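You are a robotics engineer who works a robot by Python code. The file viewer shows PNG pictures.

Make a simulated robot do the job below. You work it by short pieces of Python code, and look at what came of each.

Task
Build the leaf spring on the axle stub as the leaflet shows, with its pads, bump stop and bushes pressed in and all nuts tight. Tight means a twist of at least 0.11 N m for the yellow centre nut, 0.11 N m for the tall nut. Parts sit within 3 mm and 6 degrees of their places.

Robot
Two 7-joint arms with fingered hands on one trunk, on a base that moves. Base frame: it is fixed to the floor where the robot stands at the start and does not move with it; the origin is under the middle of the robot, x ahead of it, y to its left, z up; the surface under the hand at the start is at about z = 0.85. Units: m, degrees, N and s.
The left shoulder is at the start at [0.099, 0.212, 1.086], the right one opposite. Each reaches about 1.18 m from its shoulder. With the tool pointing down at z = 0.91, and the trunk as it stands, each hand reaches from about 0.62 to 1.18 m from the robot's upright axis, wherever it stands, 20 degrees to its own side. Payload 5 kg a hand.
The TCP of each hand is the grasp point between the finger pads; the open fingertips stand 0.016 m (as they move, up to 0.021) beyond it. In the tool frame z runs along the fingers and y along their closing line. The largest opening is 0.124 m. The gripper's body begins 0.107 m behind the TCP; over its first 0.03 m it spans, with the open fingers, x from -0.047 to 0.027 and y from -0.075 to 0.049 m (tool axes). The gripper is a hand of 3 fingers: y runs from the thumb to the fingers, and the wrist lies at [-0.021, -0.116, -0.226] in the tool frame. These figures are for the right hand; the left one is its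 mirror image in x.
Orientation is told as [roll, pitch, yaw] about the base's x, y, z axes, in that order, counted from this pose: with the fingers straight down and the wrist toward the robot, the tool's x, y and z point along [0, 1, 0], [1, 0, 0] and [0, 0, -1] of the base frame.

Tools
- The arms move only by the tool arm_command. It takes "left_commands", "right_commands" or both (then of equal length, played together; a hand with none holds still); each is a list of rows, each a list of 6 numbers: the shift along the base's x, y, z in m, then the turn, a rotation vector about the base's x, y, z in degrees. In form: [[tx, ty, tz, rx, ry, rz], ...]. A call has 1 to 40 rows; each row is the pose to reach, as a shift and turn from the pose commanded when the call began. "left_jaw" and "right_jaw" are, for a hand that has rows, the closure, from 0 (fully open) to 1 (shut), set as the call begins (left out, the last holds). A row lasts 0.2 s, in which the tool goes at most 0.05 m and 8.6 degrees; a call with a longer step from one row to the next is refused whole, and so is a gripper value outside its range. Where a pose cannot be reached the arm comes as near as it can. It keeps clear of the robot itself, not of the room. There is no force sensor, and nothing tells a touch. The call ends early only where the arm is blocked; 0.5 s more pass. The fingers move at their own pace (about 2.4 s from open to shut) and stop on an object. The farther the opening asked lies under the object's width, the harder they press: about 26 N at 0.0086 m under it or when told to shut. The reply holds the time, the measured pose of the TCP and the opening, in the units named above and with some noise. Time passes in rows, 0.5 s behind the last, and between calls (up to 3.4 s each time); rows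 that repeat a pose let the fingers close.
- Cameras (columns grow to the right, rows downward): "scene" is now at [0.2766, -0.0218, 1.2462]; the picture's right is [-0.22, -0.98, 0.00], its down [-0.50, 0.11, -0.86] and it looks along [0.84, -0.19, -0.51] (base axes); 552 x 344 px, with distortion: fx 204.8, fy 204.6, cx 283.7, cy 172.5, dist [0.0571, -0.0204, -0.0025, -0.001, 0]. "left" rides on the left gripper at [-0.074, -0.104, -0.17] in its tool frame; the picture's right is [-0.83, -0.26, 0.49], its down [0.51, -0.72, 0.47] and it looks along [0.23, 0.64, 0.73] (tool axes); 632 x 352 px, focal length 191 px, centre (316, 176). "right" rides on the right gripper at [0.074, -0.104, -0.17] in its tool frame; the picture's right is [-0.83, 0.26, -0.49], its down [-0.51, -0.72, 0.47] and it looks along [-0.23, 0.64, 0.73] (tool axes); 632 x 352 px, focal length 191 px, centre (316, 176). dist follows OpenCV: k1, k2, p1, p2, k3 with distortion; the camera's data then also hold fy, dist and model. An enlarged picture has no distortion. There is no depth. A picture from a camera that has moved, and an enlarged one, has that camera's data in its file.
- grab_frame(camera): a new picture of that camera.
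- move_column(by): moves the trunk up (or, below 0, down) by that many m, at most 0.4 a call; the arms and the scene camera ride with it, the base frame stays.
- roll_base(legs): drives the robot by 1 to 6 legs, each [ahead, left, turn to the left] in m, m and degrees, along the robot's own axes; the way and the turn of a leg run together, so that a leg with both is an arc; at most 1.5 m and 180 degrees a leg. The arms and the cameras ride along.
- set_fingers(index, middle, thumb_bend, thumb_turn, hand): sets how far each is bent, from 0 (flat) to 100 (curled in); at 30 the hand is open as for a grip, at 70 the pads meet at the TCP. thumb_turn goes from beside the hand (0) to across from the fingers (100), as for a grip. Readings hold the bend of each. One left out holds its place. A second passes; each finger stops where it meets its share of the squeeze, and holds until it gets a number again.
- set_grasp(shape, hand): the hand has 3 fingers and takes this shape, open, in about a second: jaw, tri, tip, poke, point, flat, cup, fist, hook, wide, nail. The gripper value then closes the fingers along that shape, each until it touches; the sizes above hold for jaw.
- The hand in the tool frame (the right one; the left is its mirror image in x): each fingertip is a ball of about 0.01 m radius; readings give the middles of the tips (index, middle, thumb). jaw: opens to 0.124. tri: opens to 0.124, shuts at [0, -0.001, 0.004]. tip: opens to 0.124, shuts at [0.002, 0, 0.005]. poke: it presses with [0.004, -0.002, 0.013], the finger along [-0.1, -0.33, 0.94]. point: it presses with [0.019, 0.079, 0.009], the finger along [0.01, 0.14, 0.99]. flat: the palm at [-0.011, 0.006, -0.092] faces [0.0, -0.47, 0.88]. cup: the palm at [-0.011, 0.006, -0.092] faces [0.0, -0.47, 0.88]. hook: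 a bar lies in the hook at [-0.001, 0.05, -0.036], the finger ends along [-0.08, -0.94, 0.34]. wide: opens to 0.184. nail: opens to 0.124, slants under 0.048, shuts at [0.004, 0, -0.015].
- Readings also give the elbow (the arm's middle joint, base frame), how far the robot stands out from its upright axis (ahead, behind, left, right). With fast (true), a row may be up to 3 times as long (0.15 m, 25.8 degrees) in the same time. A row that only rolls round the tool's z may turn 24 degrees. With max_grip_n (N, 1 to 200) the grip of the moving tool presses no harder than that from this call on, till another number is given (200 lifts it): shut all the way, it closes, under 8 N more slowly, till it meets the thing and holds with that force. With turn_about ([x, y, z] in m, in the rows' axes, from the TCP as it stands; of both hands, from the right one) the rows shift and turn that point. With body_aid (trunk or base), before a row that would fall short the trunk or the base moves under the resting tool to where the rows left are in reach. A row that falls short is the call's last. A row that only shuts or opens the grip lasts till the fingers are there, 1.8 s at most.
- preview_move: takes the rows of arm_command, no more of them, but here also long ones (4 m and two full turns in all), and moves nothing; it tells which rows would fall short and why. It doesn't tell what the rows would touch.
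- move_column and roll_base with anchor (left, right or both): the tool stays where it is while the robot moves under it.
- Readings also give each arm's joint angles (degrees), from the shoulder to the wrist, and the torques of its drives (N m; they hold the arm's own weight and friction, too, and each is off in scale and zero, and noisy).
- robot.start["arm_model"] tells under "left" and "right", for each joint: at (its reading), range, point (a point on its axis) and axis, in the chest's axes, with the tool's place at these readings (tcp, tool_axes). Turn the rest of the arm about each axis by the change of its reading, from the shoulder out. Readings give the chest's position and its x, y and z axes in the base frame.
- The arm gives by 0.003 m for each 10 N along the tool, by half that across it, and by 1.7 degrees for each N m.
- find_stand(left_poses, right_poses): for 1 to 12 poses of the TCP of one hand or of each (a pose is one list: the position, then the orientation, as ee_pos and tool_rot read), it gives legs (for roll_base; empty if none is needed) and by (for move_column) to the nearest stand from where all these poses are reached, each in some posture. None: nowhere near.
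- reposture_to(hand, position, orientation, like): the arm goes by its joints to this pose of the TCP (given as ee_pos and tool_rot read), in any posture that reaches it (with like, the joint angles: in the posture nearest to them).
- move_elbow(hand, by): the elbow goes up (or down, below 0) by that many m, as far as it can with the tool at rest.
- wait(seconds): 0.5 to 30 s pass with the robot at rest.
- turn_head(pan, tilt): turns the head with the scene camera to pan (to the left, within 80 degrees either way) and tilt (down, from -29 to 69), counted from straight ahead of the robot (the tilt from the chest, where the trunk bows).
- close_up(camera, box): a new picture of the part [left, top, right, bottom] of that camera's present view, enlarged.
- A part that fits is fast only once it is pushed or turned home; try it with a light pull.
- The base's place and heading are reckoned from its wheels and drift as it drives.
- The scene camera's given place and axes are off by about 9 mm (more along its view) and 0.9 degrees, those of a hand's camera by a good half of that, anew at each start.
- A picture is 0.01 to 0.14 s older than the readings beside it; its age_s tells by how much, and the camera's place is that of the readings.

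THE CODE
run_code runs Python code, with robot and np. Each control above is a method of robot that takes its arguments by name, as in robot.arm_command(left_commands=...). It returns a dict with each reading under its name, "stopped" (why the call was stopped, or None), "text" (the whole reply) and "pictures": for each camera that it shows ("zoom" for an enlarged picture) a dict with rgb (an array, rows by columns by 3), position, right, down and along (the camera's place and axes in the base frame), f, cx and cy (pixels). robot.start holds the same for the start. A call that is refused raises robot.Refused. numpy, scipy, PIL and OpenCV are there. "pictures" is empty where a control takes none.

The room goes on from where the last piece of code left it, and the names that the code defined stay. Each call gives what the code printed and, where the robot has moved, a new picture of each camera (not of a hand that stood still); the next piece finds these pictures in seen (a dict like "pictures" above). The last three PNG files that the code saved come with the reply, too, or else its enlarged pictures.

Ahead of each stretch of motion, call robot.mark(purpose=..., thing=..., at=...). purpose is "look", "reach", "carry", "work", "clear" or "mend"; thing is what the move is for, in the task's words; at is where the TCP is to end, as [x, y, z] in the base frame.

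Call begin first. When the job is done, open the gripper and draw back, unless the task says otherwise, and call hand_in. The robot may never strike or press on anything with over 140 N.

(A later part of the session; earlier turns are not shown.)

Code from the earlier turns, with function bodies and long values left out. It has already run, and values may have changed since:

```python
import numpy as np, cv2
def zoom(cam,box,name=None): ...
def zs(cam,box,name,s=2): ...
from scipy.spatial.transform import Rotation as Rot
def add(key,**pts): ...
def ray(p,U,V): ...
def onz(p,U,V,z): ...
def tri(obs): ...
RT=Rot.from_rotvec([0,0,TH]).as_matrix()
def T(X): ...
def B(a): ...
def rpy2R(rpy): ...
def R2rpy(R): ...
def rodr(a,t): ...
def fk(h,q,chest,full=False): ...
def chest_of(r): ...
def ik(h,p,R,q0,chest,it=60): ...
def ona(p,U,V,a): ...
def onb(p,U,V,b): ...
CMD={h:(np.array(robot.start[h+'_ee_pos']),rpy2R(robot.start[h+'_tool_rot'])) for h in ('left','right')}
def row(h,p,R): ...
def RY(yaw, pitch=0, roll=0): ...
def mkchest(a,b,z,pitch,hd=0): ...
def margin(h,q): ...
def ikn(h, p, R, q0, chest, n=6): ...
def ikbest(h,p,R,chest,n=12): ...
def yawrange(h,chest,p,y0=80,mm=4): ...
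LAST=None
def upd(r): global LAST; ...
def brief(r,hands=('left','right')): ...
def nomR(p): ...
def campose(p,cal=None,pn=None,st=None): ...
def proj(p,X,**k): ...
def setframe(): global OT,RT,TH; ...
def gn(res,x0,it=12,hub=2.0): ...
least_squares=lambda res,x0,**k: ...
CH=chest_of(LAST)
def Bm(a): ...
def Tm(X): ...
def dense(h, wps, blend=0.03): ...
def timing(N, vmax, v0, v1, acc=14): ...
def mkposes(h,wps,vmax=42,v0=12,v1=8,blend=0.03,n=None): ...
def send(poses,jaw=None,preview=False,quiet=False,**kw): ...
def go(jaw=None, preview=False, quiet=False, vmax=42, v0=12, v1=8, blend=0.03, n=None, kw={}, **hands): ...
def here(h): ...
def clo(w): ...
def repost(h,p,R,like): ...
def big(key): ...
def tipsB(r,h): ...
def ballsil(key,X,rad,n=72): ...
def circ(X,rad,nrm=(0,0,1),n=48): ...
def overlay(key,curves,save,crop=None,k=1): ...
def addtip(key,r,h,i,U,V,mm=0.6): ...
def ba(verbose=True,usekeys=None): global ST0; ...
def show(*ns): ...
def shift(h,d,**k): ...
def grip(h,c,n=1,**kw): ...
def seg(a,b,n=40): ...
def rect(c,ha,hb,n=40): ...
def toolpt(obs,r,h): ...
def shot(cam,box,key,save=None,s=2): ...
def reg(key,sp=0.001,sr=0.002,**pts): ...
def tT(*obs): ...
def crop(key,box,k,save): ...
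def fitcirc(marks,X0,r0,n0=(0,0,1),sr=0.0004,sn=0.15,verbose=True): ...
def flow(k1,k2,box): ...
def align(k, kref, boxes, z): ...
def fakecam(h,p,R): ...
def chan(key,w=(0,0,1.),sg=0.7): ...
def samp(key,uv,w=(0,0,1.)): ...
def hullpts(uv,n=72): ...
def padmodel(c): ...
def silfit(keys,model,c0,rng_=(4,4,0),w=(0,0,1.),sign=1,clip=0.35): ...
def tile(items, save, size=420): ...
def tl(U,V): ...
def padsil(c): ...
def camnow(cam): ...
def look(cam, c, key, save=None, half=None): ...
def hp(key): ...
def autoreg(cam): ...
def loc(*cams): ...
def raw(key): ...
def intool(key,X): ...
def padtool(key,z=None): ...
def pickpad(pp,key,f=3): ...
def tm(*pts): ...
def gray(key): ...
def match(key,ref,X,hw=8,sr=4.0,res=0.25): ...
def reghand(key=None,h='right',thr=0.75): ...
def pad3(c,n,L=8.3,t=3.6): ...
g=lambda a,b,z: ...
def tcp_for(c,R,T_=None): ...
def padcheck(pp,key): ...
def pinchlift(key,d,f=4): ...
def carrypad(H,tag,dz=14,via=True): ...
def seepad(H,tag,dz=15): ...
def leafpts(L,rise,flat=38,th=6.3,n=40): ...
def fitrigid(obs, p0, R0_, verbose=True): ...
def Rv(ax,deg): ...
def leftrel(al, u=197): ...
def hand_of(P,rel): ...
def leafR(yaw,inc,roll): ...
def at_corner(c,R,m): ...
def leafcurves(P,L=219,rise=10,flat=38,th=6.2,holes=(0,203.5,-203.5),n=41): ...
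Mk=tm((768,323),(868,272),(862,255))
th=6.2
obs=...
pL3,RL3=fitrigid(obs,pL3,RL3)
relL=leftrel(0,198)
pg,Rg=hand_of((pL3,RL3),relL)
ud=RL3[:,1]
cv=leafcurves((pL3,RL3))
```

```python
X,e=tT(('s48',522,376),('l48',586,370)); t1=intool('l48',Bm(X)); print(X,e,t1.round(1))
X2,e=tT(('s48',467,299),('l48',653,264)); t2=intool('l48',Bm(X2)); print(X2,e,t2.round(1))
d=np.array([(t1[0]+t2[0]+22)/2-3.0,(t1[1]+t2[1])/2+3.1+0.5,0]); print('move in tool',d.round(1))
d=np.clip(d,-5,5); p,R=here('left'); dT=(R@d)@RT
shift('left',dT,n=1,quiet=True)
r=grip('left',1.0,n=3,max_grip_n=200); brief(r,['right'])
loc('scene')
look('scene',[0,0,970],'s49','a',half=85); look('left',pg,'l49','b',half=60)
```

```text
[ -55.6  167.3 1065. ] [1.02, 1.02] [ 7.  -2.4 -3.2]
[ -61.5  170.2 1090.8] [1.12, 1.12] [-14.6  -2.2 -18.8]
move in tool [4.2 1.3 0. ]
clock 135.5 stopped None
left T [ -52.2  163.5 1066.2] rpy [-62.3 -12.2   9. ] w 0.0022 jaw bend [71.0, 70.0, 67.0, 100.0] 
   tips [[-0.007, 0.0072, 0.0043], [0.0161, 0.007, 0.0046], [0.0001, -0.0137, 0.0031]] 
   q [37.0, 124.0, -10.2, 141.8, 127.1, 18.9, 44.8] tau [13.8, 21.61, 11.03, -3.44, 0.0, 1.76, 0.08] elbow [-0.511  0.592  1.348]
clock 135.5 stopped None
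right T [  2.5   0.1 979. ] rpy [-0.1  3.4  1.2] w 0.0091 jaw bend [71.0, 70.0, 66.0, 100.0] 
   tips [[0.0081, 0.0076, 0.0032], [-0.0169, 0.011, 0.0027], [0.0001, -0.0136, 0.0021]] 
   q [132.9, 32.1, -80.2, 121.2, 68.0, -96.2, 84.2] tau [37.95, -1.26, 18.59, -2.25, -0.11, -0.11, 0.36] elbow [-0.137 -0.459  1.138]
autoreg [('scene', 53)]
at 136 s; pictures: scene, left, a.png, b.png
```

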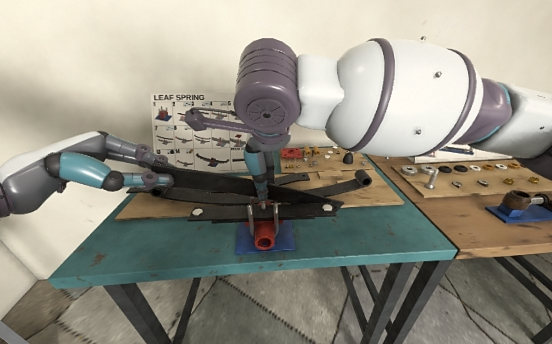

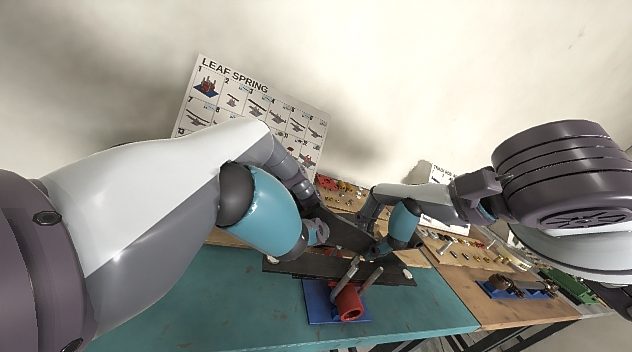

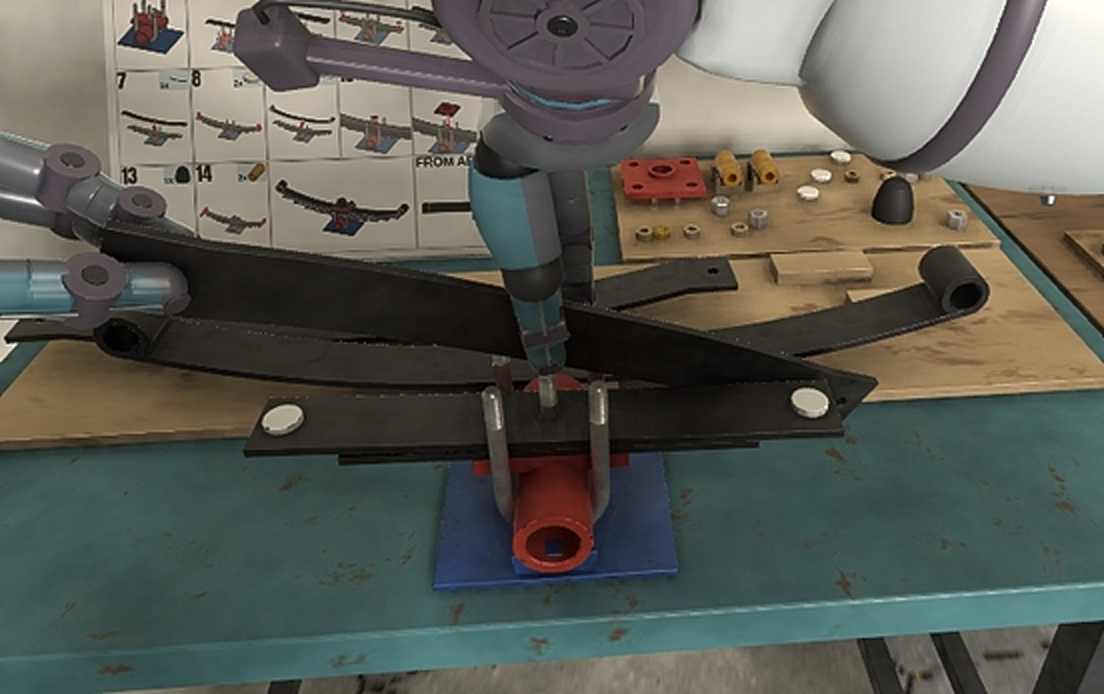

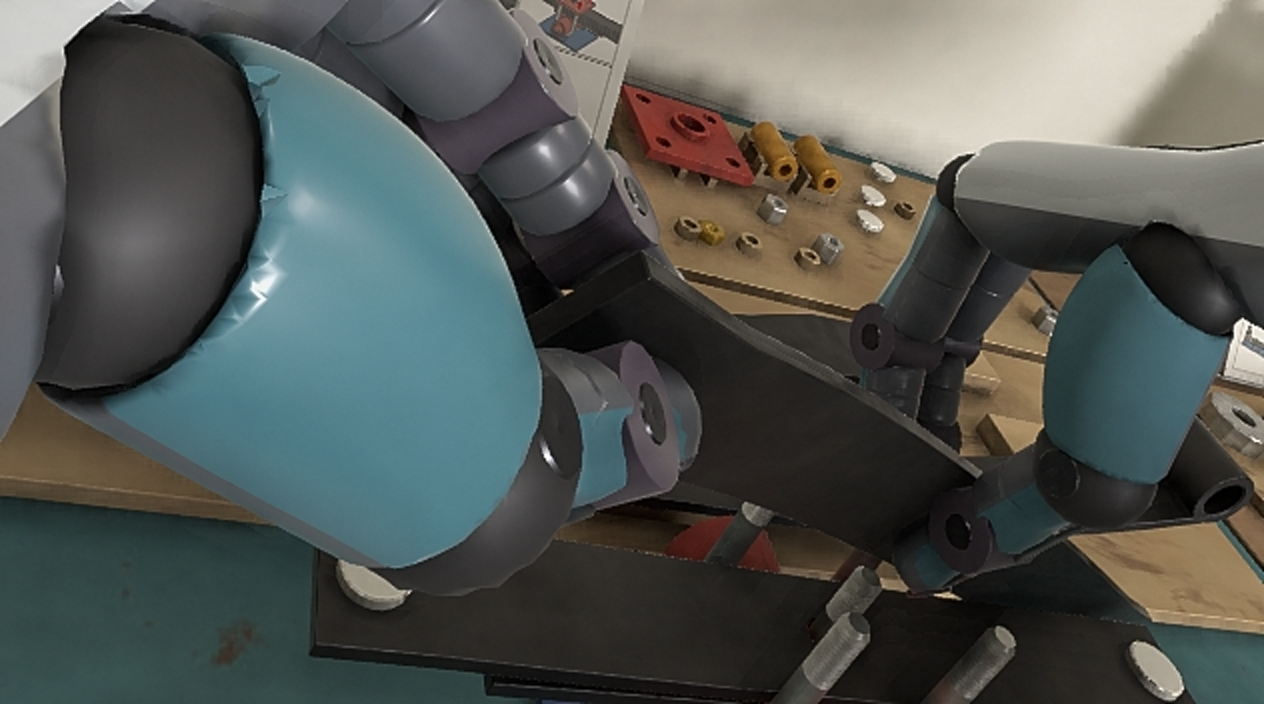

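```python
obs=[('s49',105,231,(22,219,10)),('l49',648,277,(22,219,10)),('l49',644,250,(22,219,10-th)),('s49',878,383,(22,-219,10)),('s49',875,375,(22,-219,10-th)),('s49',841,400,(0,-203.5,10)),('l49',1146,618,(22,-219,10))][:6]
def rel_of(P,h):
    p,R=here(h); return P[1].T@(p-P[0]), P[1].T@RT.T@R
# the left pinch fixes the end: mid-plane between thumb and fingers
pl,Rl=here('left'); endp=pl+(Rl@[3.0,-3.0,3.0])@RT
Rz_=RL3; 
def fitrigid2(obs,pts,p0,R0_):
    def res(x):
        Rm=Rot.from_rotvec(x[3:]).as_matrix()@R0_
        return np.concatenate([(proj(k,Bm(x[:3]*1000+Rm@np.array(m,float)))-[U,V])/2 for k,U,V,m in obs]+[(x[:3]*1000+Rm@np.array(m,float)-X)/s for m,X,s in pts]+[x[3:]/0.05])
    s=gn(res,np.r_[np.array(p0)/1000,0,0,0],20); x=s.x; Rm=Rot.from_rotvec(x[3:]).as_matrix()@R0_
    print('pos',(x[:3]*1000).round(1),Rot.from_matrix(Rm).as_euler('ZXY',degrees=True).round(1),'res',s.fun.round(1)); return x[:3]*1000,Rm
PL=fitrigid2(obs,[((0,198,6.9),endp,1.5),((0,0,0),pL3,2.0)],pL3,RL3)
REL={h:rel_of(PL,h) for h in ('left','right')}
def go2(wps,hands=('left','right'),vmax=25,v0=8,v1=5,blend=0.03,preview=False,n=None,jaw=None,quiet=False,kw={}):
    global PL
    CMD['leaf']=(Bm(PL[0]),RT@PL[1])
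    P=mkposes('leaf',[(Bm(p),RT@R) for p,R in wps],vmax,v0,v1,blend,n); del CMD['leaf']
    poses={h:[(p+R@REL[h][0]/1000,R@REL[h][1]) for p,R in P] for h in hands}
    r=send(poses,jaw,preview,quiet,**kw)
    if not preview: PL=(np.array(wps[-1][0],float),wps[-1][1])
    return r
Pe=at_corner([5,-365,850.5],leafR(0,30,-95),(-22,-219,7)); print(Pe[0])
W=[(PL[0]+[0,-8,45],PL[1]),(np.array([8,-110,1020.]),leafR(8,28,-99)),(Pe[0]+[0,0,15],Pe[1]),Pe]
r=go2(W,preview=True)
```

```text
pos [ -0.9  -8.9 980.2] [  14.2   25.6 -102.1] res [-0.1 -5.6  1.6  1.4 -1.8 -0.2  0.3 -0.2 -0.2  0.2  0.   0.4  2.1  0.5  1.1  0.4  0.2  0.5 -0.5  0.4 -0. ]
[  10.0559 -186.6036  979.5084]
12 rows: every row is in reach
left fingertips at the last pose, as now bent (base frame): [[0.662, -0.021, 1.085], [0.669, -0.012, 1.066], [0.646, -0.008, 1.078]]
right fingertips at the last pose, as now bent (base frame): [[0.617, -0.163, 0.973], [0.606, -0.186, 0.971], [0.595, -0.158, 0.977]]
at 136 s; pictures: scene
```

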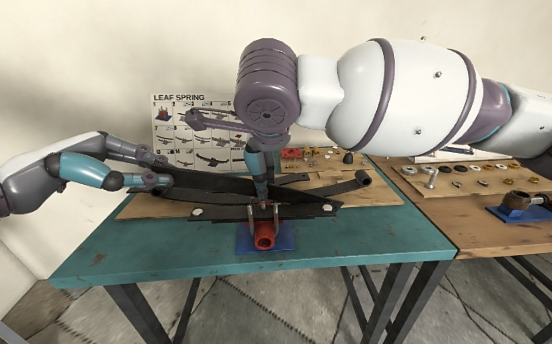

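```python
robot.mark(purpose='mend',thing='third leaf: rest its end on the table to turn it flat',at=list(Bm([5,-180,975])))
r=go2(W[:2]+[(Pe[0]+[0,0,18],Pe[1]),(Pe[0]+[0,0,4],Pe[1])],vmax=25,v0=6,v1=4)
loc('scene')
look('scene',[0,-190,950],'s50','a',half=90); look('left',[5,-300,880],'l50','b',half=50); look('right',[5,-340,870],'r50','c',half=60)
```

```text
clock 138.4 stopped None
left T [  -0.   -15.7 1083.4] rpy [-58.6  -5.8  -2.8] w 0.0003 jaw bend [71.0, 71.0, 68.0, 100.0] 
   tips [[-0.0064, 0.0069, 0.0041], [0.0179, 0.0063, 0.005], [0.0015, -0.0139, 0.003]] 
   q [11.2, 142.9, 23.1, 131.6, 136.3, 17.3, 53.5] tau [25.3, 10.07, 10.17, -5.53, -0.12, 1.69, -0.07] elbow [-0.354  0.47   1.428]
right T [  14.2 -178.2  980.7] rpy [ 3.1 11.  -9.7] w 0.006 jaw bend [72.0, 71.0, 66.0, 100.0] 
   tips [[0.0074, 0.004, 0.0023], [-0.0175, 0.0085, 0.0031], [-0.0004, -0.0159, 0.003]] 
   q [130.5, 52.3, -76.6, 121.7, 75.9, -94.8, 77.4] tau [35.15, 0.42, 18.88, -5.87, -1.78, 0.34, 0.39] elbow [-0.241 -0.592  1.115]
autoreg [('scene', 73)]
at 138 s; pictures: scene, right, left, a.png, b.png, c.png
```

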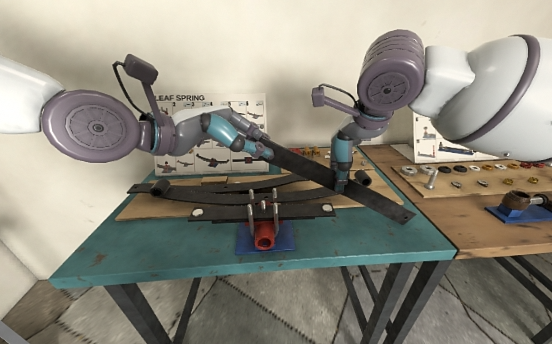

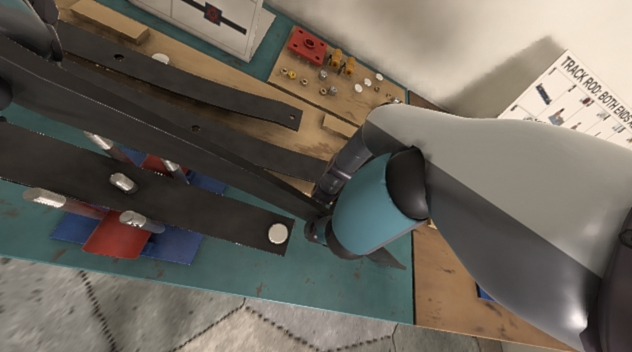

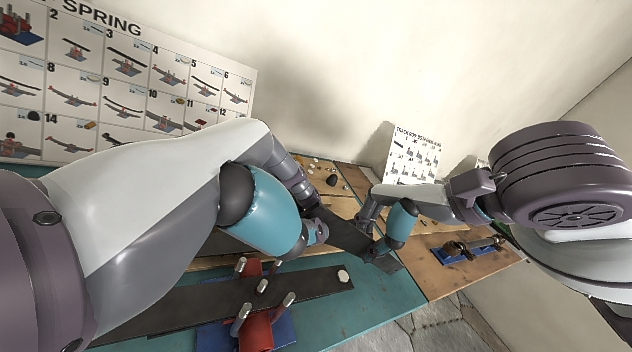

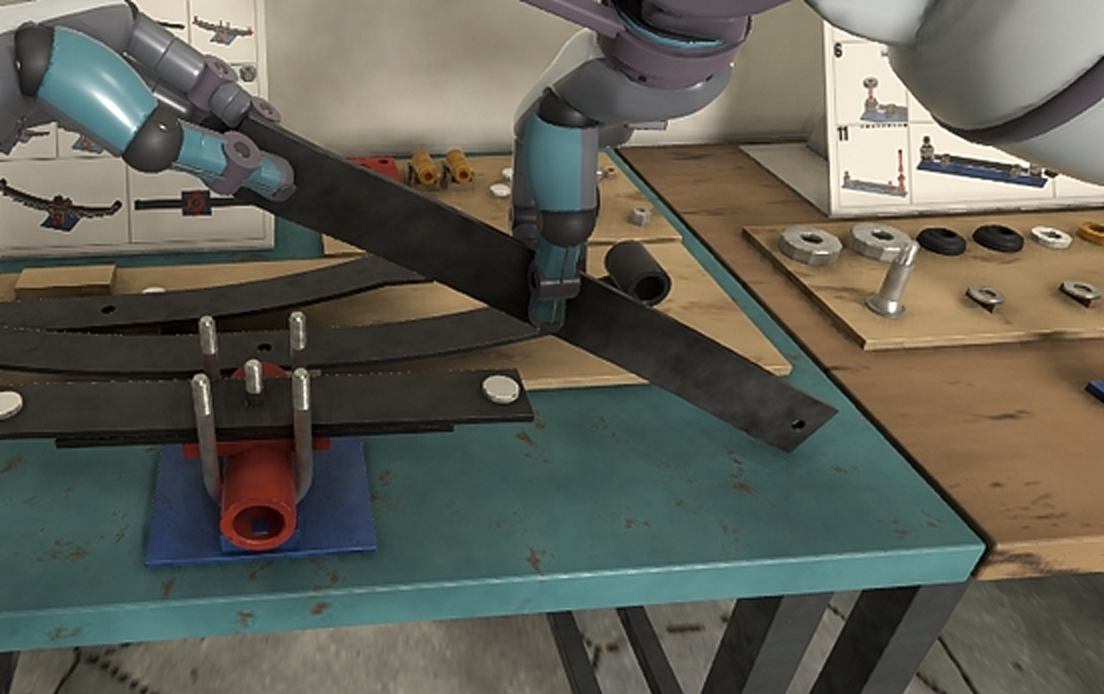

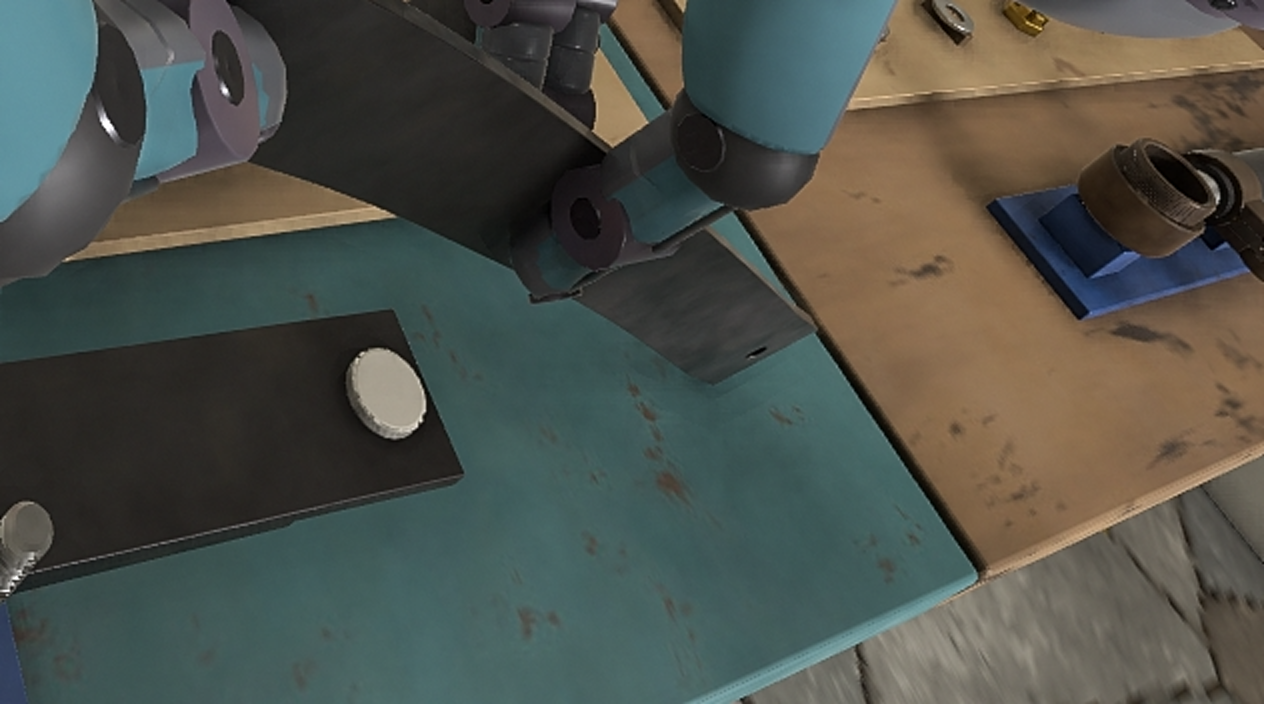

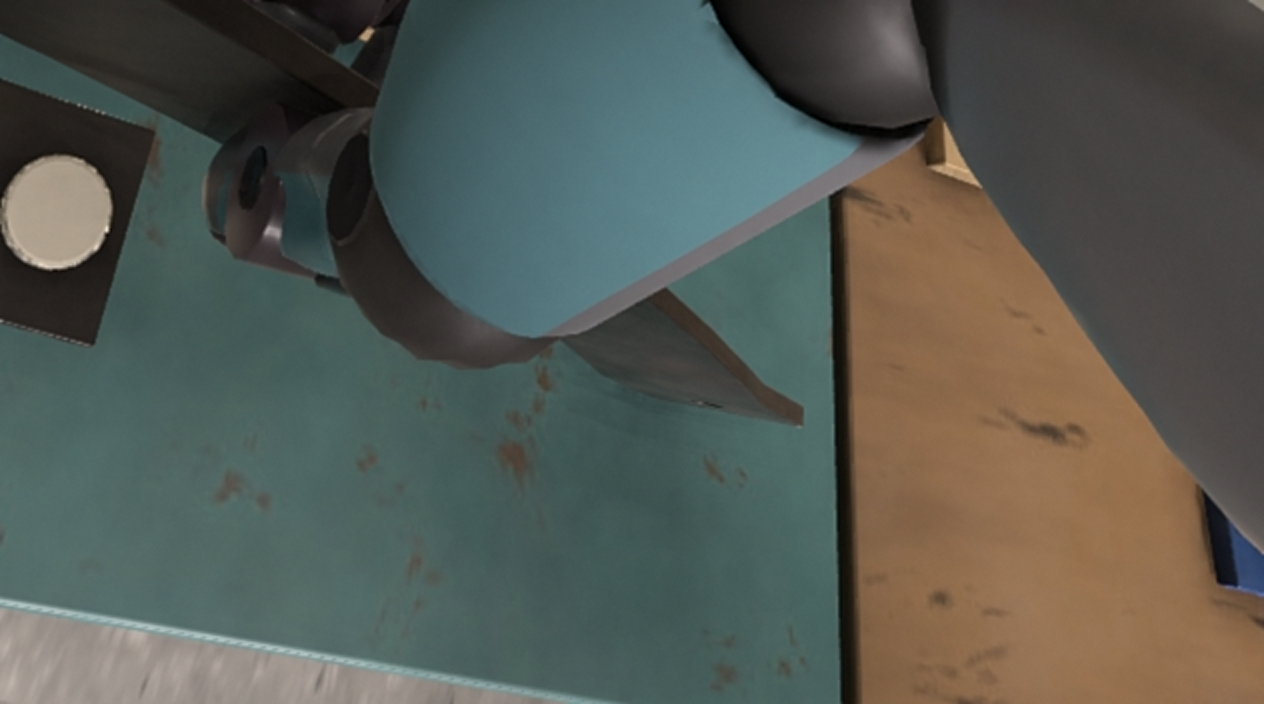

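```python
print(tT(('s50',790,452),('l50',713,383)), tT(('s50',838,411),('l50',818,331),('r50',802,425)))
print('model',(PL[0]+PL[1]@[-22,-219,10]).round(1),(PL[0]+PL[1]@[22,-219,10]).round(1))
pl,Rl=here('left'); endp=pl+(Rl@[3.0,-3.0,3.0])@RT
obs=[('s50',790,452,(-22,-219,10)),('l50',713,383,(-22,-219,10)),('s50',838,411,(22,-219,10)),('l50',818,331,(22,-219,10)),('r50',802,425,(22,-219,10)),('s50',797,424,(0,-203.5,10)),('l50',756,353,(0,-203.5,10)),('s50',246,118,(22,219,10))]
P2=fitrigid2(obs,[((0,198,6.9),endp,2.5)],*PL)
for m in [(-22,-219,10),(-22,-219,4),(22,-219,10),(0,198,6.9)]: print(m,(P2[0]+P2[1]@m).round(1))
print(endp)
cv=leafcurves(P2); look('left',endp,'l50b',half=50)
tile([('s50',endp,50,cv),('l50b',endp,50,cv),('s50',P2[0],50,cv)],'a',size=520)
```

```text
(array([  -2.4, -364.5,  850.8]), [0.11, 0.11]) (array([  -5.2, -384.8,  889.5]), [0.22, 0.37, 0.38])
model [   2.  -364.9  854.3] [  -1.8 -386.8  892.2]
pos [   6.2 -185.1  980.9] [ -0.1  30.2 -93.1] res [-0.7 -0.  -0.3  0.3  0.5 -0.  -0.1 -0.5  0.1  0.7  0.3  0.2 -0.2 -0.4  0.2 -0.1 -0.1  0.5 -0.3  0.1  0.6  0.3]
(-22, -219, 10) [  -2.8 -363.1  851.4]
(-22, -219, 4) [   3.2 -363.3  851.7]
(22, -219, 10) [  -5.2 -385.2  889.4]
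(0, 198, 6.9) [  -0.5  -13.7 1080.1]
[  -0.2446  -14.9159 1080.7565]
at 138 s; pictures: a.png
```

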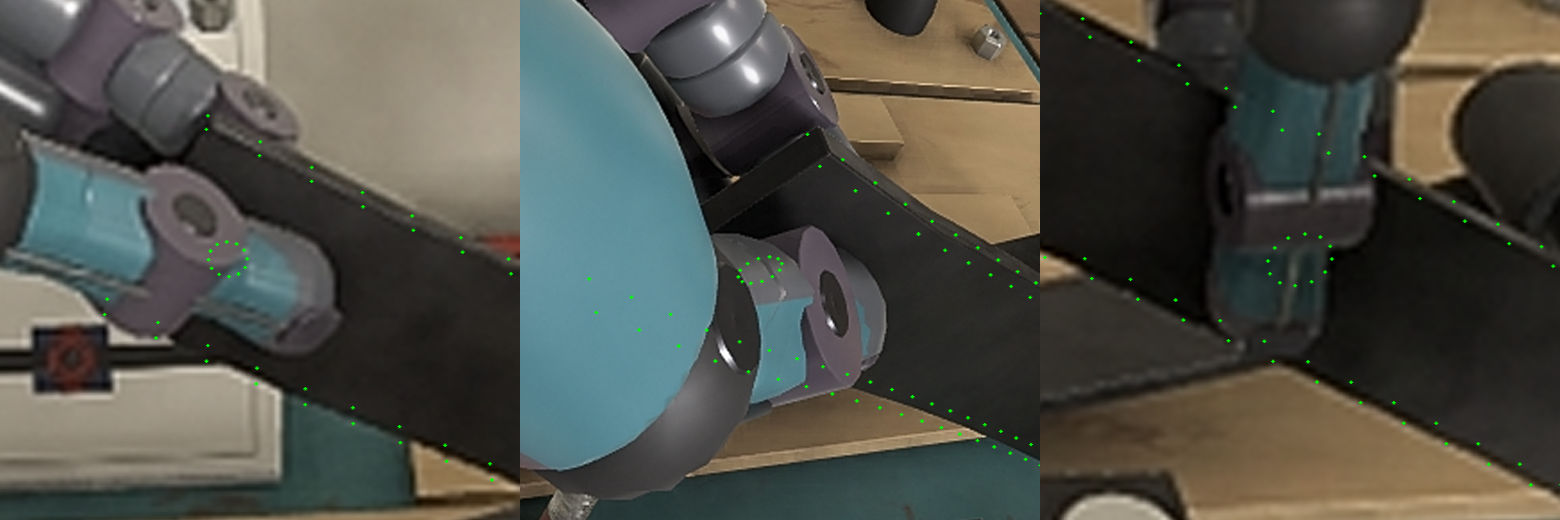

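```python
PL=P2; REL={h:rel_of(PL,h) for h in ('left','right')}
m0=(-22,-219,4); c0=PL[0]+PL[1]@m0; c0[2]=849
Wr=[at_corner(c0,leafR(0,30.2+0.8*f,-93*(1-f)),m0) for f in np.linspace(0,1,7)]
r=go2(Wr,hands=('left',),preview=True,blend=0.001)
print(Wr[-1][0])
q=np.array(LAST['left_joint angles'])
for P in Wr+[(np.array([0,0,990.]),np.eye(3)),(np.array([0,0,930.]),np.eye(3))]:
    p,R=hand_of(P,REL['left']); q,e=ikn('left',Bm(p),R,q,CH,6); print(p.round(),q.round(),round(e,4),Tm(fk('left',q,CH,True)[2][3]).round())
relR=(np.array([0,0,1.0]),RT.T@RY(0))
p,R=hand_of(Wr[-1],relR); print(p,ikn('right',Bm(p),R,LAST['right_joint angles'],CH))
r=go(right=[(p+[0,-20,50],R),(p,R)],preview=True)
```

```text
23 rows: left hand would fall short: row 7, 8, 9, 10, 11, 12, 13, 14, 15, 16, 17, 18, 19 (row 7: joint 2, 5 at its end (1 is at the shoulder); short by 0.003 m and 6.0 degrees; another posture of the arm reaches the last pose; with body_aid the robot looks for a place from which the rows are in reach)
left fingertips at the last pose, as now bent (base frame): [[0.694, -0.016, 1.057], [0.673, -0.007, 1.056], [0.683, -0.021, 1.075]]
[  25.2176 -173.5327  958.3647]
[   2.  -14. 1083.] [  9. 140.  26. 131. 143.  15.  45.] 0.0002 [-348.  486. 1408.]
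[   9.  -14. 1083.] [ 14. 147.  23. 130. 153.   9.  55.] 0.0001 [-362.  440. 1452.]
[  16.  -14. 1082.] [  7. 138.  37. 127.  88. -18. 129.] 0.0 [-339.  493. 1396.]
[  22.  -12. 1079.] [ -4. 133.  53. 123. 101. -38. 128.] 0.0 [-304.  521. 1336.]
[  26.  -10. 1075.] [-17. 131.  69. 119. 106. -55. 135.] 0.0 [-266.  528. 1280.]
[  29.   -7. 1070.] [-22. 133.  75. 114. 113. -64. 141.] 0.0 [-245.  517. 1266.]
[  30.   -4. 1065.] [-22. 135.  74. 109. 123. -70. 147.] 0.0 [-232.  502. 1269.]
[  4. 200. 994.] [-29. 104.  64. 111. 143. -60. 107.] 0.0 [-402.  647. 1135.]
[  4. 200. 934.] [-31. 105.  59. 111. 143. -55. 101.] 0.0 [-395.  646. 1129.]
[  25.2176 -174.0477  959.2218] (array([106.2661,  65.6152, -59.1369, 127.2133,  71.1326, -62.3065,  71.9164]), np.float64(3.960381355901972e-07))
9 rows: every row is in reach
right fingertips at the last pose, as now bent (base frame): [[0.626, -0.163, 0.961], [0.622, -0.184, 0.947], [0.605, -0.161, 0.956]]
at 138 s; pictures: scene
```

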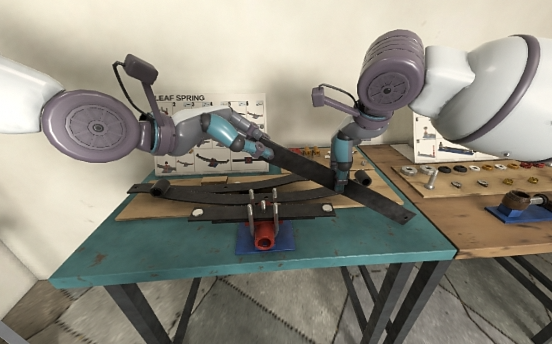

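```python
def selfmotion(h,p,R,q0,sgn,n=60,step=4):
    q=np.array(q0,float); q,e=ik(h,p,R,q,CH); out=[]; prev=None
    for i in range(n):
        pp,RR,pts,axs=fk(h,q,CH,True); J=np.vstack([np.cross(axs,pp-pts).T,0.3*axs.T]); nv=np.linalg.svd(J)[2][-1]
        if prev is None:
            dz=fk(h,q+nv,CH,True)[2][3][2]-pts[3][2]; nv=nv*np.sign(dz)*sgn
        elif nv@prev<0: nv=-nv
        prev=nv; q2,e=ik(h,p,R,q+step*nv,CH)
        if e>1e-3 or np.abs(q2-q).max()<0.3: break
        q=q2; out.append((q.copy(),Tm(fk(h,q,CH,True)[2][3])))
    return out
pl,Rl=here('left')
for q,el in selfmotion('left',Bm(pl),Rl,LAST['left_joint angles'],-1,70)[::4]: print(q.round(),el.round())
print(ikbest('left',Bm(pl),Rl,CH,16)[:8])
```

```text
[ 10. 142.  24. 131. 138.  16.  51.] [-351.  477. 1418.]
[  8. 138.  27. 131. 148.  14.  39.] [-347.  496. 1398.]
[  7. 136.  30. 131. 158.  12.  28.] [-344.  510. 1382.]
[  5. 134.  33. 131. 169.  12.  16.] [-341.  522. 1367.]
[  6. 135.  32. 131. 164.  12.  21.] [-342.  517. 1374.]
[  5. 134.  32. 131. 167.  12.  18.] [-341.  519. 1370.]
[  5. 134.  33. 131. 169.  12.  16.] [-341.  522. 1366.]
[  6. 135.  32. 131. 164.  12.  21.] [-342.  517. 1374.]
[  5. 134.  32. 131. 167.  12.  18.] [-341.  519. 1370.]
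[  5. 134.  33. 131. 169.  12.  16.] [-341.  522. 1366.]
[  6. 135.  32. 131. 164.  12.  21.] [-342.  517. 1374.]
[  5. 134.  32. 131. 167.  12.  18.] [-341.  519. 1370.]
[  5. 134.  33. 131. 169.  12.  16.] [-341.  522. 1366.]
[  6. 135.  32. 131. 164.  12.  21.] [-342.  517. 1374.]
[  5. 134.  32. 131. 167.  12.  18.] [-341.  519. 1370.]
[  5. 134.  33. 131. 169.  12.  16.] [-341.  522. 1366.]
[  6. 135.  32. 131. 164.  12.  21.] [-342.  517. 1374.]
[  5. 134.  32. 131. 167.  12.  18.] [-341.  519. 1370.]
[(13, array([-23., 120.,  68., 131.,  56., -23., 118.])), (13, array([ 105.,   57.,  -53.,  131., -115.,   48.,  -86.])), (13, array([ 97.,  52., -43., 131.,  65., -54.,  90.])), (13, array([ 96.,  51., -41., 131.,  65., -55.,  90.])), (13, array([ 104.,   56.,  -52.,  131., -115.,   49.,  -86.])), (13, array([ 97.,  52., -43., 131.,  65., -54.,  90.])), (13, array([ 80.,  28., -15., 131.,  60., -81.,  76.])), (13, array([ 98.,  53., -43., 131.,  65., -54.,  91.]))]
at 138 s; pictures: none, as the robot has not moved
```

```python
pp,RR,pts,axs=fk('left',LAST['left_joint angles'],CH,True); print((axs@RT).round(2))
def pv(poses):
    args={h+'_commands':[[float(x) for x in row(h,*q)] for q in v] for h,v in poses.items()}
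    return robot.preview_move(**args)['text'].split('\n')[0]
def leafposes(wps,hands,vmax=25,v0=8,v1=5,blend=0.03,n=None):
    CMD['leaf']=(Bm(PL[0]),RT@PL[1])
    P=mkposes('leaf',[(Bm(p),RT@R) for p,R in wps],vmax,v0,v1,blend,n); del CMD['leaf']
    return {h:[(p+R@REL[h][0]/1000,R@REL[h][1]) for p,R in P] for h in hands}
def rollpath(dy,di,n=20,lead=0.3):
    out=[]
    for f in np.linspace(0,1,n+1)[1:]:
        g=min(1,f/lead); g=g*g*(3-2*g); rf=np.clip((f-0.1)/0.9,0,1)
        P=at_corner(c0,leafR(dy*g,30.2+di*g,-93*(1-rf)),m0); p,R=hand_of(P,REL['left']); out.append((Bm(p),R))
    return out
for dy,di in [(0,0),(10,0),(-10,0),(0,8),(0,15),(10,10),(-10,10),(-20,0),(-20,10),(0,-5),(-10,-5)]:
    print(dy,di,pv({'left':rollpath(dy,di)})[:150])
```

```text
[[-0.01 -1.    0.  ]
 [ 0.91 -0.01 -0.42]
 [-0.34 -0.6  -0.72]
 [ 0.13  0.73 -0.67]
 [-0.47  0.64  0.61]
 [-0.7  -0.69  0.19]
 [-0.61  0.71  0.35]]
0 0 left hand would fall short: row 7, 8, 9, 10, 11, 12, 13, 14, 15, 16, 17, 18 (row 7: joint 2, 5 at its end (1 is at the shoulder); short by 0.003 m and
10 0 left hand would fall short: row 4, 5, 6, 7, 8, 9, 10, 11, 12, 13, 14, 15, 16, 17, 18, 19, 20 (row 4: joint 2, 5 at its end (1 is at the shoulder); sho
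-10 0 every row is in reach
0 8 left hand would fall short: row 4, 5, 6, 7, 8, 9, 10, 11, 12, 13, 14, 15, 16, 17, 18, 19, 20 (row 4: joint 2, 5 at its end (1 is at the shoulder); sho
0 15 left hand would fall short: row 3, 4, 5, 6, 7, 8, 9, 10, 11, 12, 13, 14, 15, 16, 17, 18, 19, 20 (row 3: joint 2, 5 at its end (1 is at the shoulder); 
10 10 left hand would fall short: row 3, 4, 5, 6, 7, 8, 9, 10, 11, 12, 13, 14, 15, 16, 17, 18, 19, 20 (row 3: joint 2, 5 at its end (1 is at the shoulder); 
-10 10 left hand would fall short: row 19, 20 (row 19: joint 2 at its end (1 is at the shoulder); short by 0.001 m and 4.0 degrees; another posture of the ar
-20 0 left hand would fall short: row 20 (row 20: joint 2 at its end (1 is at the shoulder); short by 0.003 m and 6.0 degrees; another posture of the arm re
-20 10 left hand would fall short: row 14, 15, 16, 17, 18, 19, 20 (row 14: joint 2 at its end (1 is at the shoulder); short by 0.002 m and 5.0 degrees; anoth
0 -5 left hand would fall short: row 10 (row 10: joint 2, 5 at its end (1 is at the shoulder); short by 0.002 m and 3.0 degrees; another posture of the arm
-10 -5 every row is in reach
at 138 s; pictures: scene
```

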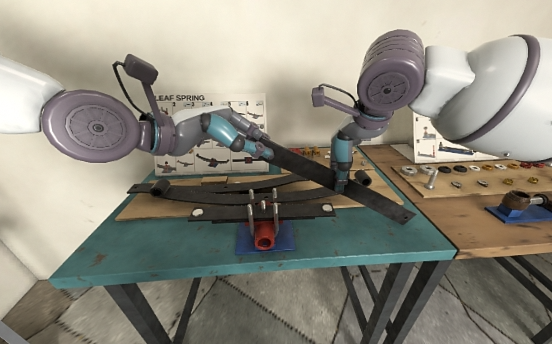

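```python
def rollP(f,dy=-10,dend=-4,lead=0.3):
    ss=lambda g:(lambda t:t*t*(3-2*t))(np.clip(g,0,1))
    yaw=dy*ss(f/lead)+(dend-dy)*ss((f-0.65)/0.35); rf=np.clip((f-0.1)/0.9,0,1)
    return at_corner(c0,leafR(yaw,30.2+0.5*f,-93*(1-rf)),m0)
Pf=rollP(1.0); n=18
Lp=[hand_of(rollP(0),REL['left'])]*7+[hand_of(rollP(f),REL['left']) for f in np.linspace(0,1,n+1)[1:]]
Lp=[(Bm(p),R) for p,R in Lp]
pr,Rr=here('right'); pg,Rg=hand_of(Pf,relR); nn=Pf[1][:,2]
Rp=[(Bm(pr+[0,0,-2]),Rr)]*4+mkposes('right',[(Bm(pr+[2,-12,48]),Rr),(Bm(pg+nn*72),Rg)],14,8,4,0.02,14)
print(len(Rp),pv({'left':Lp,'right':Rp+[Rp[-1]]*(len(Lp)-len(Rp))}))
Lc=Lp+[(Bm(p),R) for p,R in [hand_of(P,REL['left']) for P in [(np.array([20,-100,1000.]),leafR(-2,18,0)),(np.array([0,0,995.]),np.eye(3)),(np.array([0,0,930.]),np.eye(3))]]]
print(pv({'left':Lc}))
print(pg,pr+[2,-12,48],pg+nn*72)
```

```text
21 every row is in reach
every row is in reach
[  38.4065 -175.4703  958.2293] [  14.9693 -189.4693 1028.6425] [  35.8424 -212.1398 1020.1387]
at 138 s; pictures: scene
```

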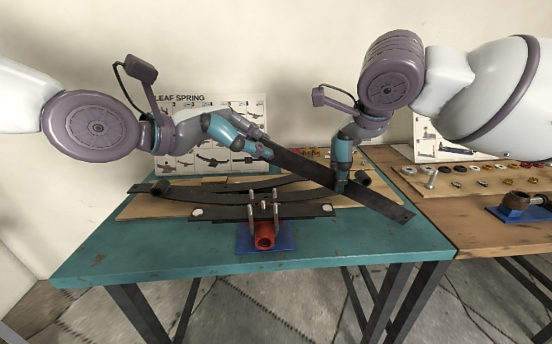

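```python
Lp=Lp[:2]+Lp
robot.mark(purpose='mend',thing='third leaf: turn it hollow side up',at=list(Bm(pg)))
r=send({'left':Lp,'right':Rp},{'right':clo(76)})
PL=Pf
loc('scene')
look('scene',[20,-190,950],'s51','a',half=90); look('left',Pf[0]+Pf[1]@[0,60,0],'l51','b',half=80); look('right',Pf[0],'r51','c',half=70)
```

```text
clock 144.9 stopped None
left T [  54.3   -5.2 1061.6] rpy [-4.1 58.5 79.6] w 0.0003 jaw bend [70.0, 71.0, 68.0, 100.0] 
   tips [[-0.0109, 0.0074, 0.0048], [0.0161, 0.0064, 0.0045], [-0.0008, -0.0118, 0.0031]] 
   q [-13.8, 140.5, 60.2, 103.8, 132.9, -64.8, 133.3] tau [38.11, 6.24, 15.47, -6.38, 0.59, 1.31, -0.02] elbow [-0.239  0.471  1.32 ]
right T [  37.1 -210.3 1018.8] rpy [30.6  0.2 -4. ] w 0.0751 jaw bend [46.0, 46.0, 46.0, 100.0] 
   tips [[0.0084, 0.047, 0.0048], [-0.0162, 0.047, 0.0062], [0.0003, -0.049, 0.0043]] 
   q [121.6, 69.1, -68.7, 124.6, 78.0, -63.0, 72.6] tau [25.41, 1.39, 16.47, -2.93, -0.63, 1.39, 0.05] elbow [-0.354 -0.666  1.085]
autoreg [('scene', 92)]
at 145 s; pictures: scene, right, left, a.png, b.png, c.png
```

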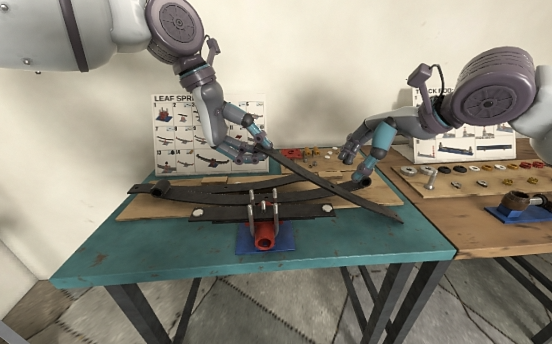

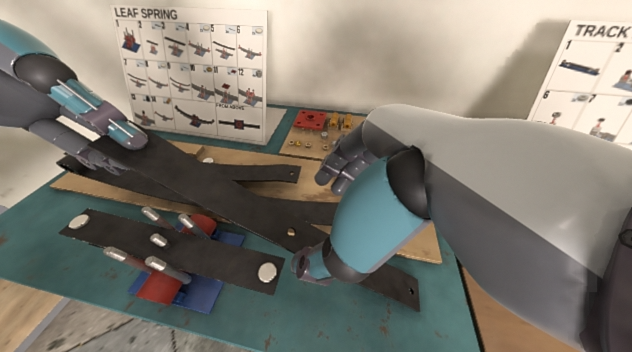

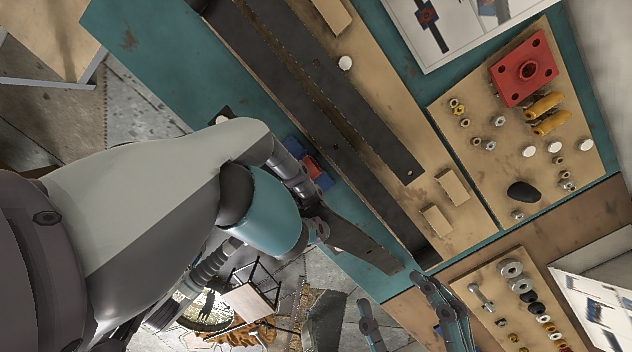

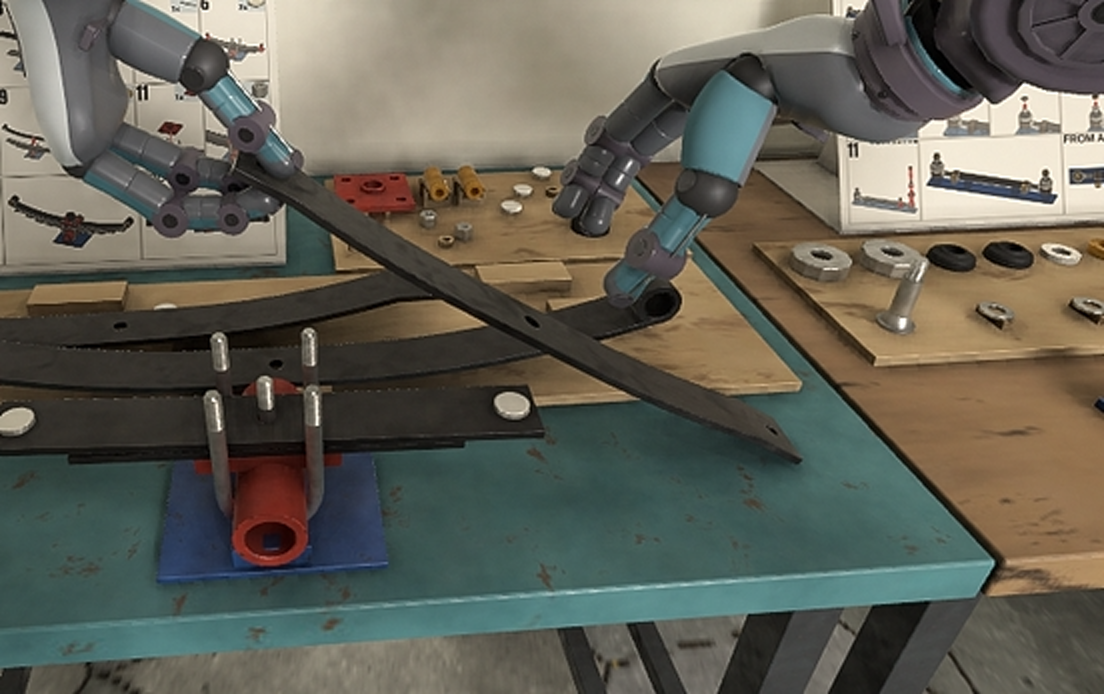

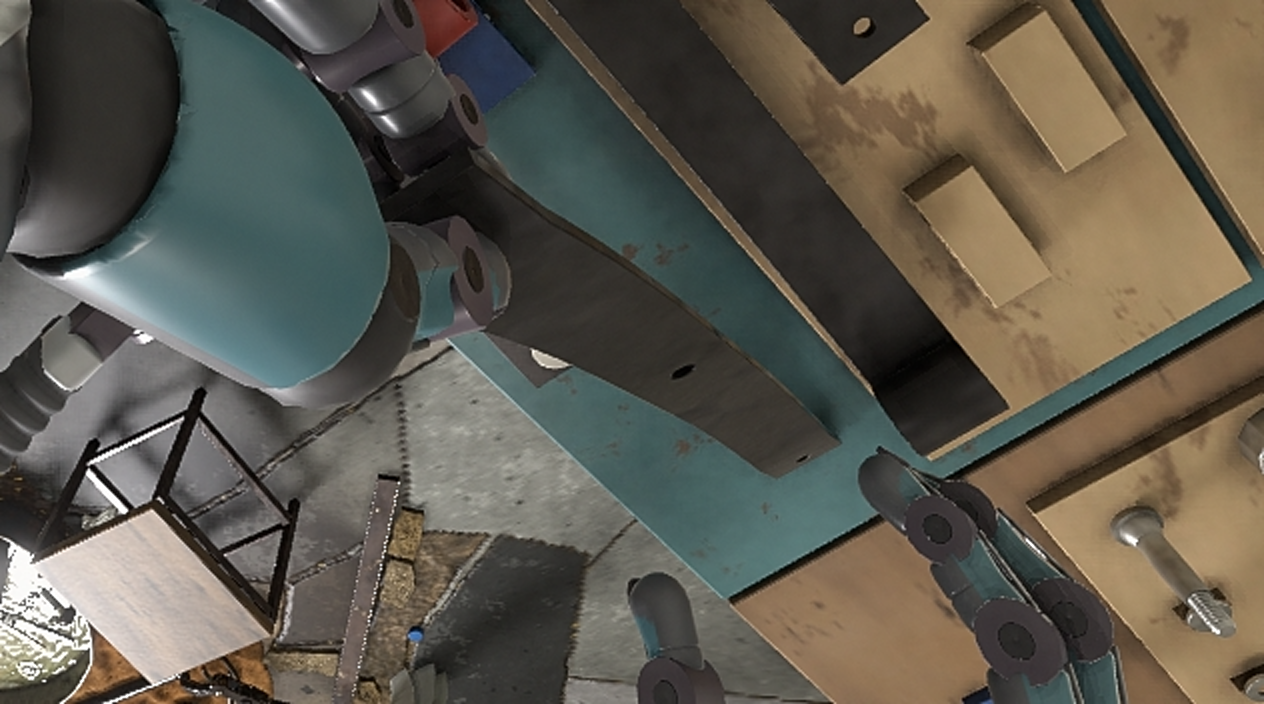

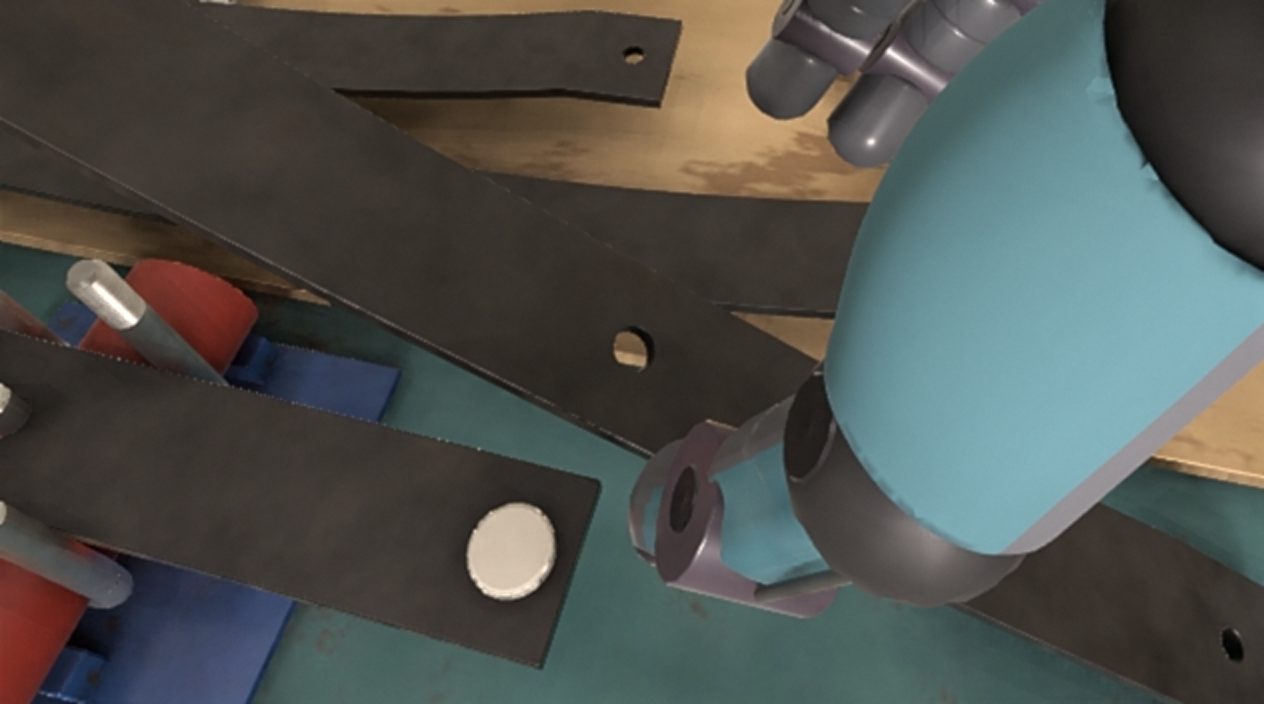

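```python
pl,Rl=here('left'); endp=pl+(Rl@[3.0,-3.0,3.0])@RT
look('left',[400,-130,870],'T1','b',half=40); look('left',[420,-330,870],'T2','c',half=40); look('left',[400,-200,870],'T3'); look('left',[431,-112,875],'T4'); look('left',[330,-140,865],'T5'); look('left',[210,95,865],'T6'); look('left',[340,-360,865],'T7')
look('scene',[400,-130,870],'sT1'); look('scene',[400,-330,870],'sT2'); look('right',[400,-130,870],'rT1')
obs=[('s51',532,322,(0,0,0)),('l51',683,372,(0,0,0)),('r51',633,348,(0,0,0)),('s51',772,429,(0,-203.5,10)),('l51',802,459,(0,-203.5,10)),('r51',1232,645,(0,-203.5,10)),('s51',802,459,(-22,-219,10)),('l51',777,477,(-22,-219,10)),('l51',838,445,(22,-219,10)),('l51',476,166,(22,219,10))]
P2=fitrigid2(obs,[((0,198,6.9),endp,3)],*PL); print(PL[0])
print(tT(('s51',532,322),('l51',683,372),('r51',633,348)))
cv=leafcurves(P2)
tile([('s51',P2[0],50,cv),('r51',P2[0],50,cv),('l51',P2[0],60,cv)],'a',size=520)
```

```text
pos [  39.6 -174.5  954.8] [-4.9 30.1  1. ] res [-0.7  0.9  1.   0.9 -0.2  1.3 -1.   1.   1.1  0.6 -2.7 -0.2 -0.4  1.   0.1  1.9  2.4  0.6  0.5  0.1  1.   0.6 -1.2 -0.2  0.3 -0.1]
[  38.4422 -174.961   957.3695]
(array([  39.9, -174.5,  955.2]), [1.16, 1.33, 0.28])
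at 145 s; pictures: b.png, c.png, a.png
```

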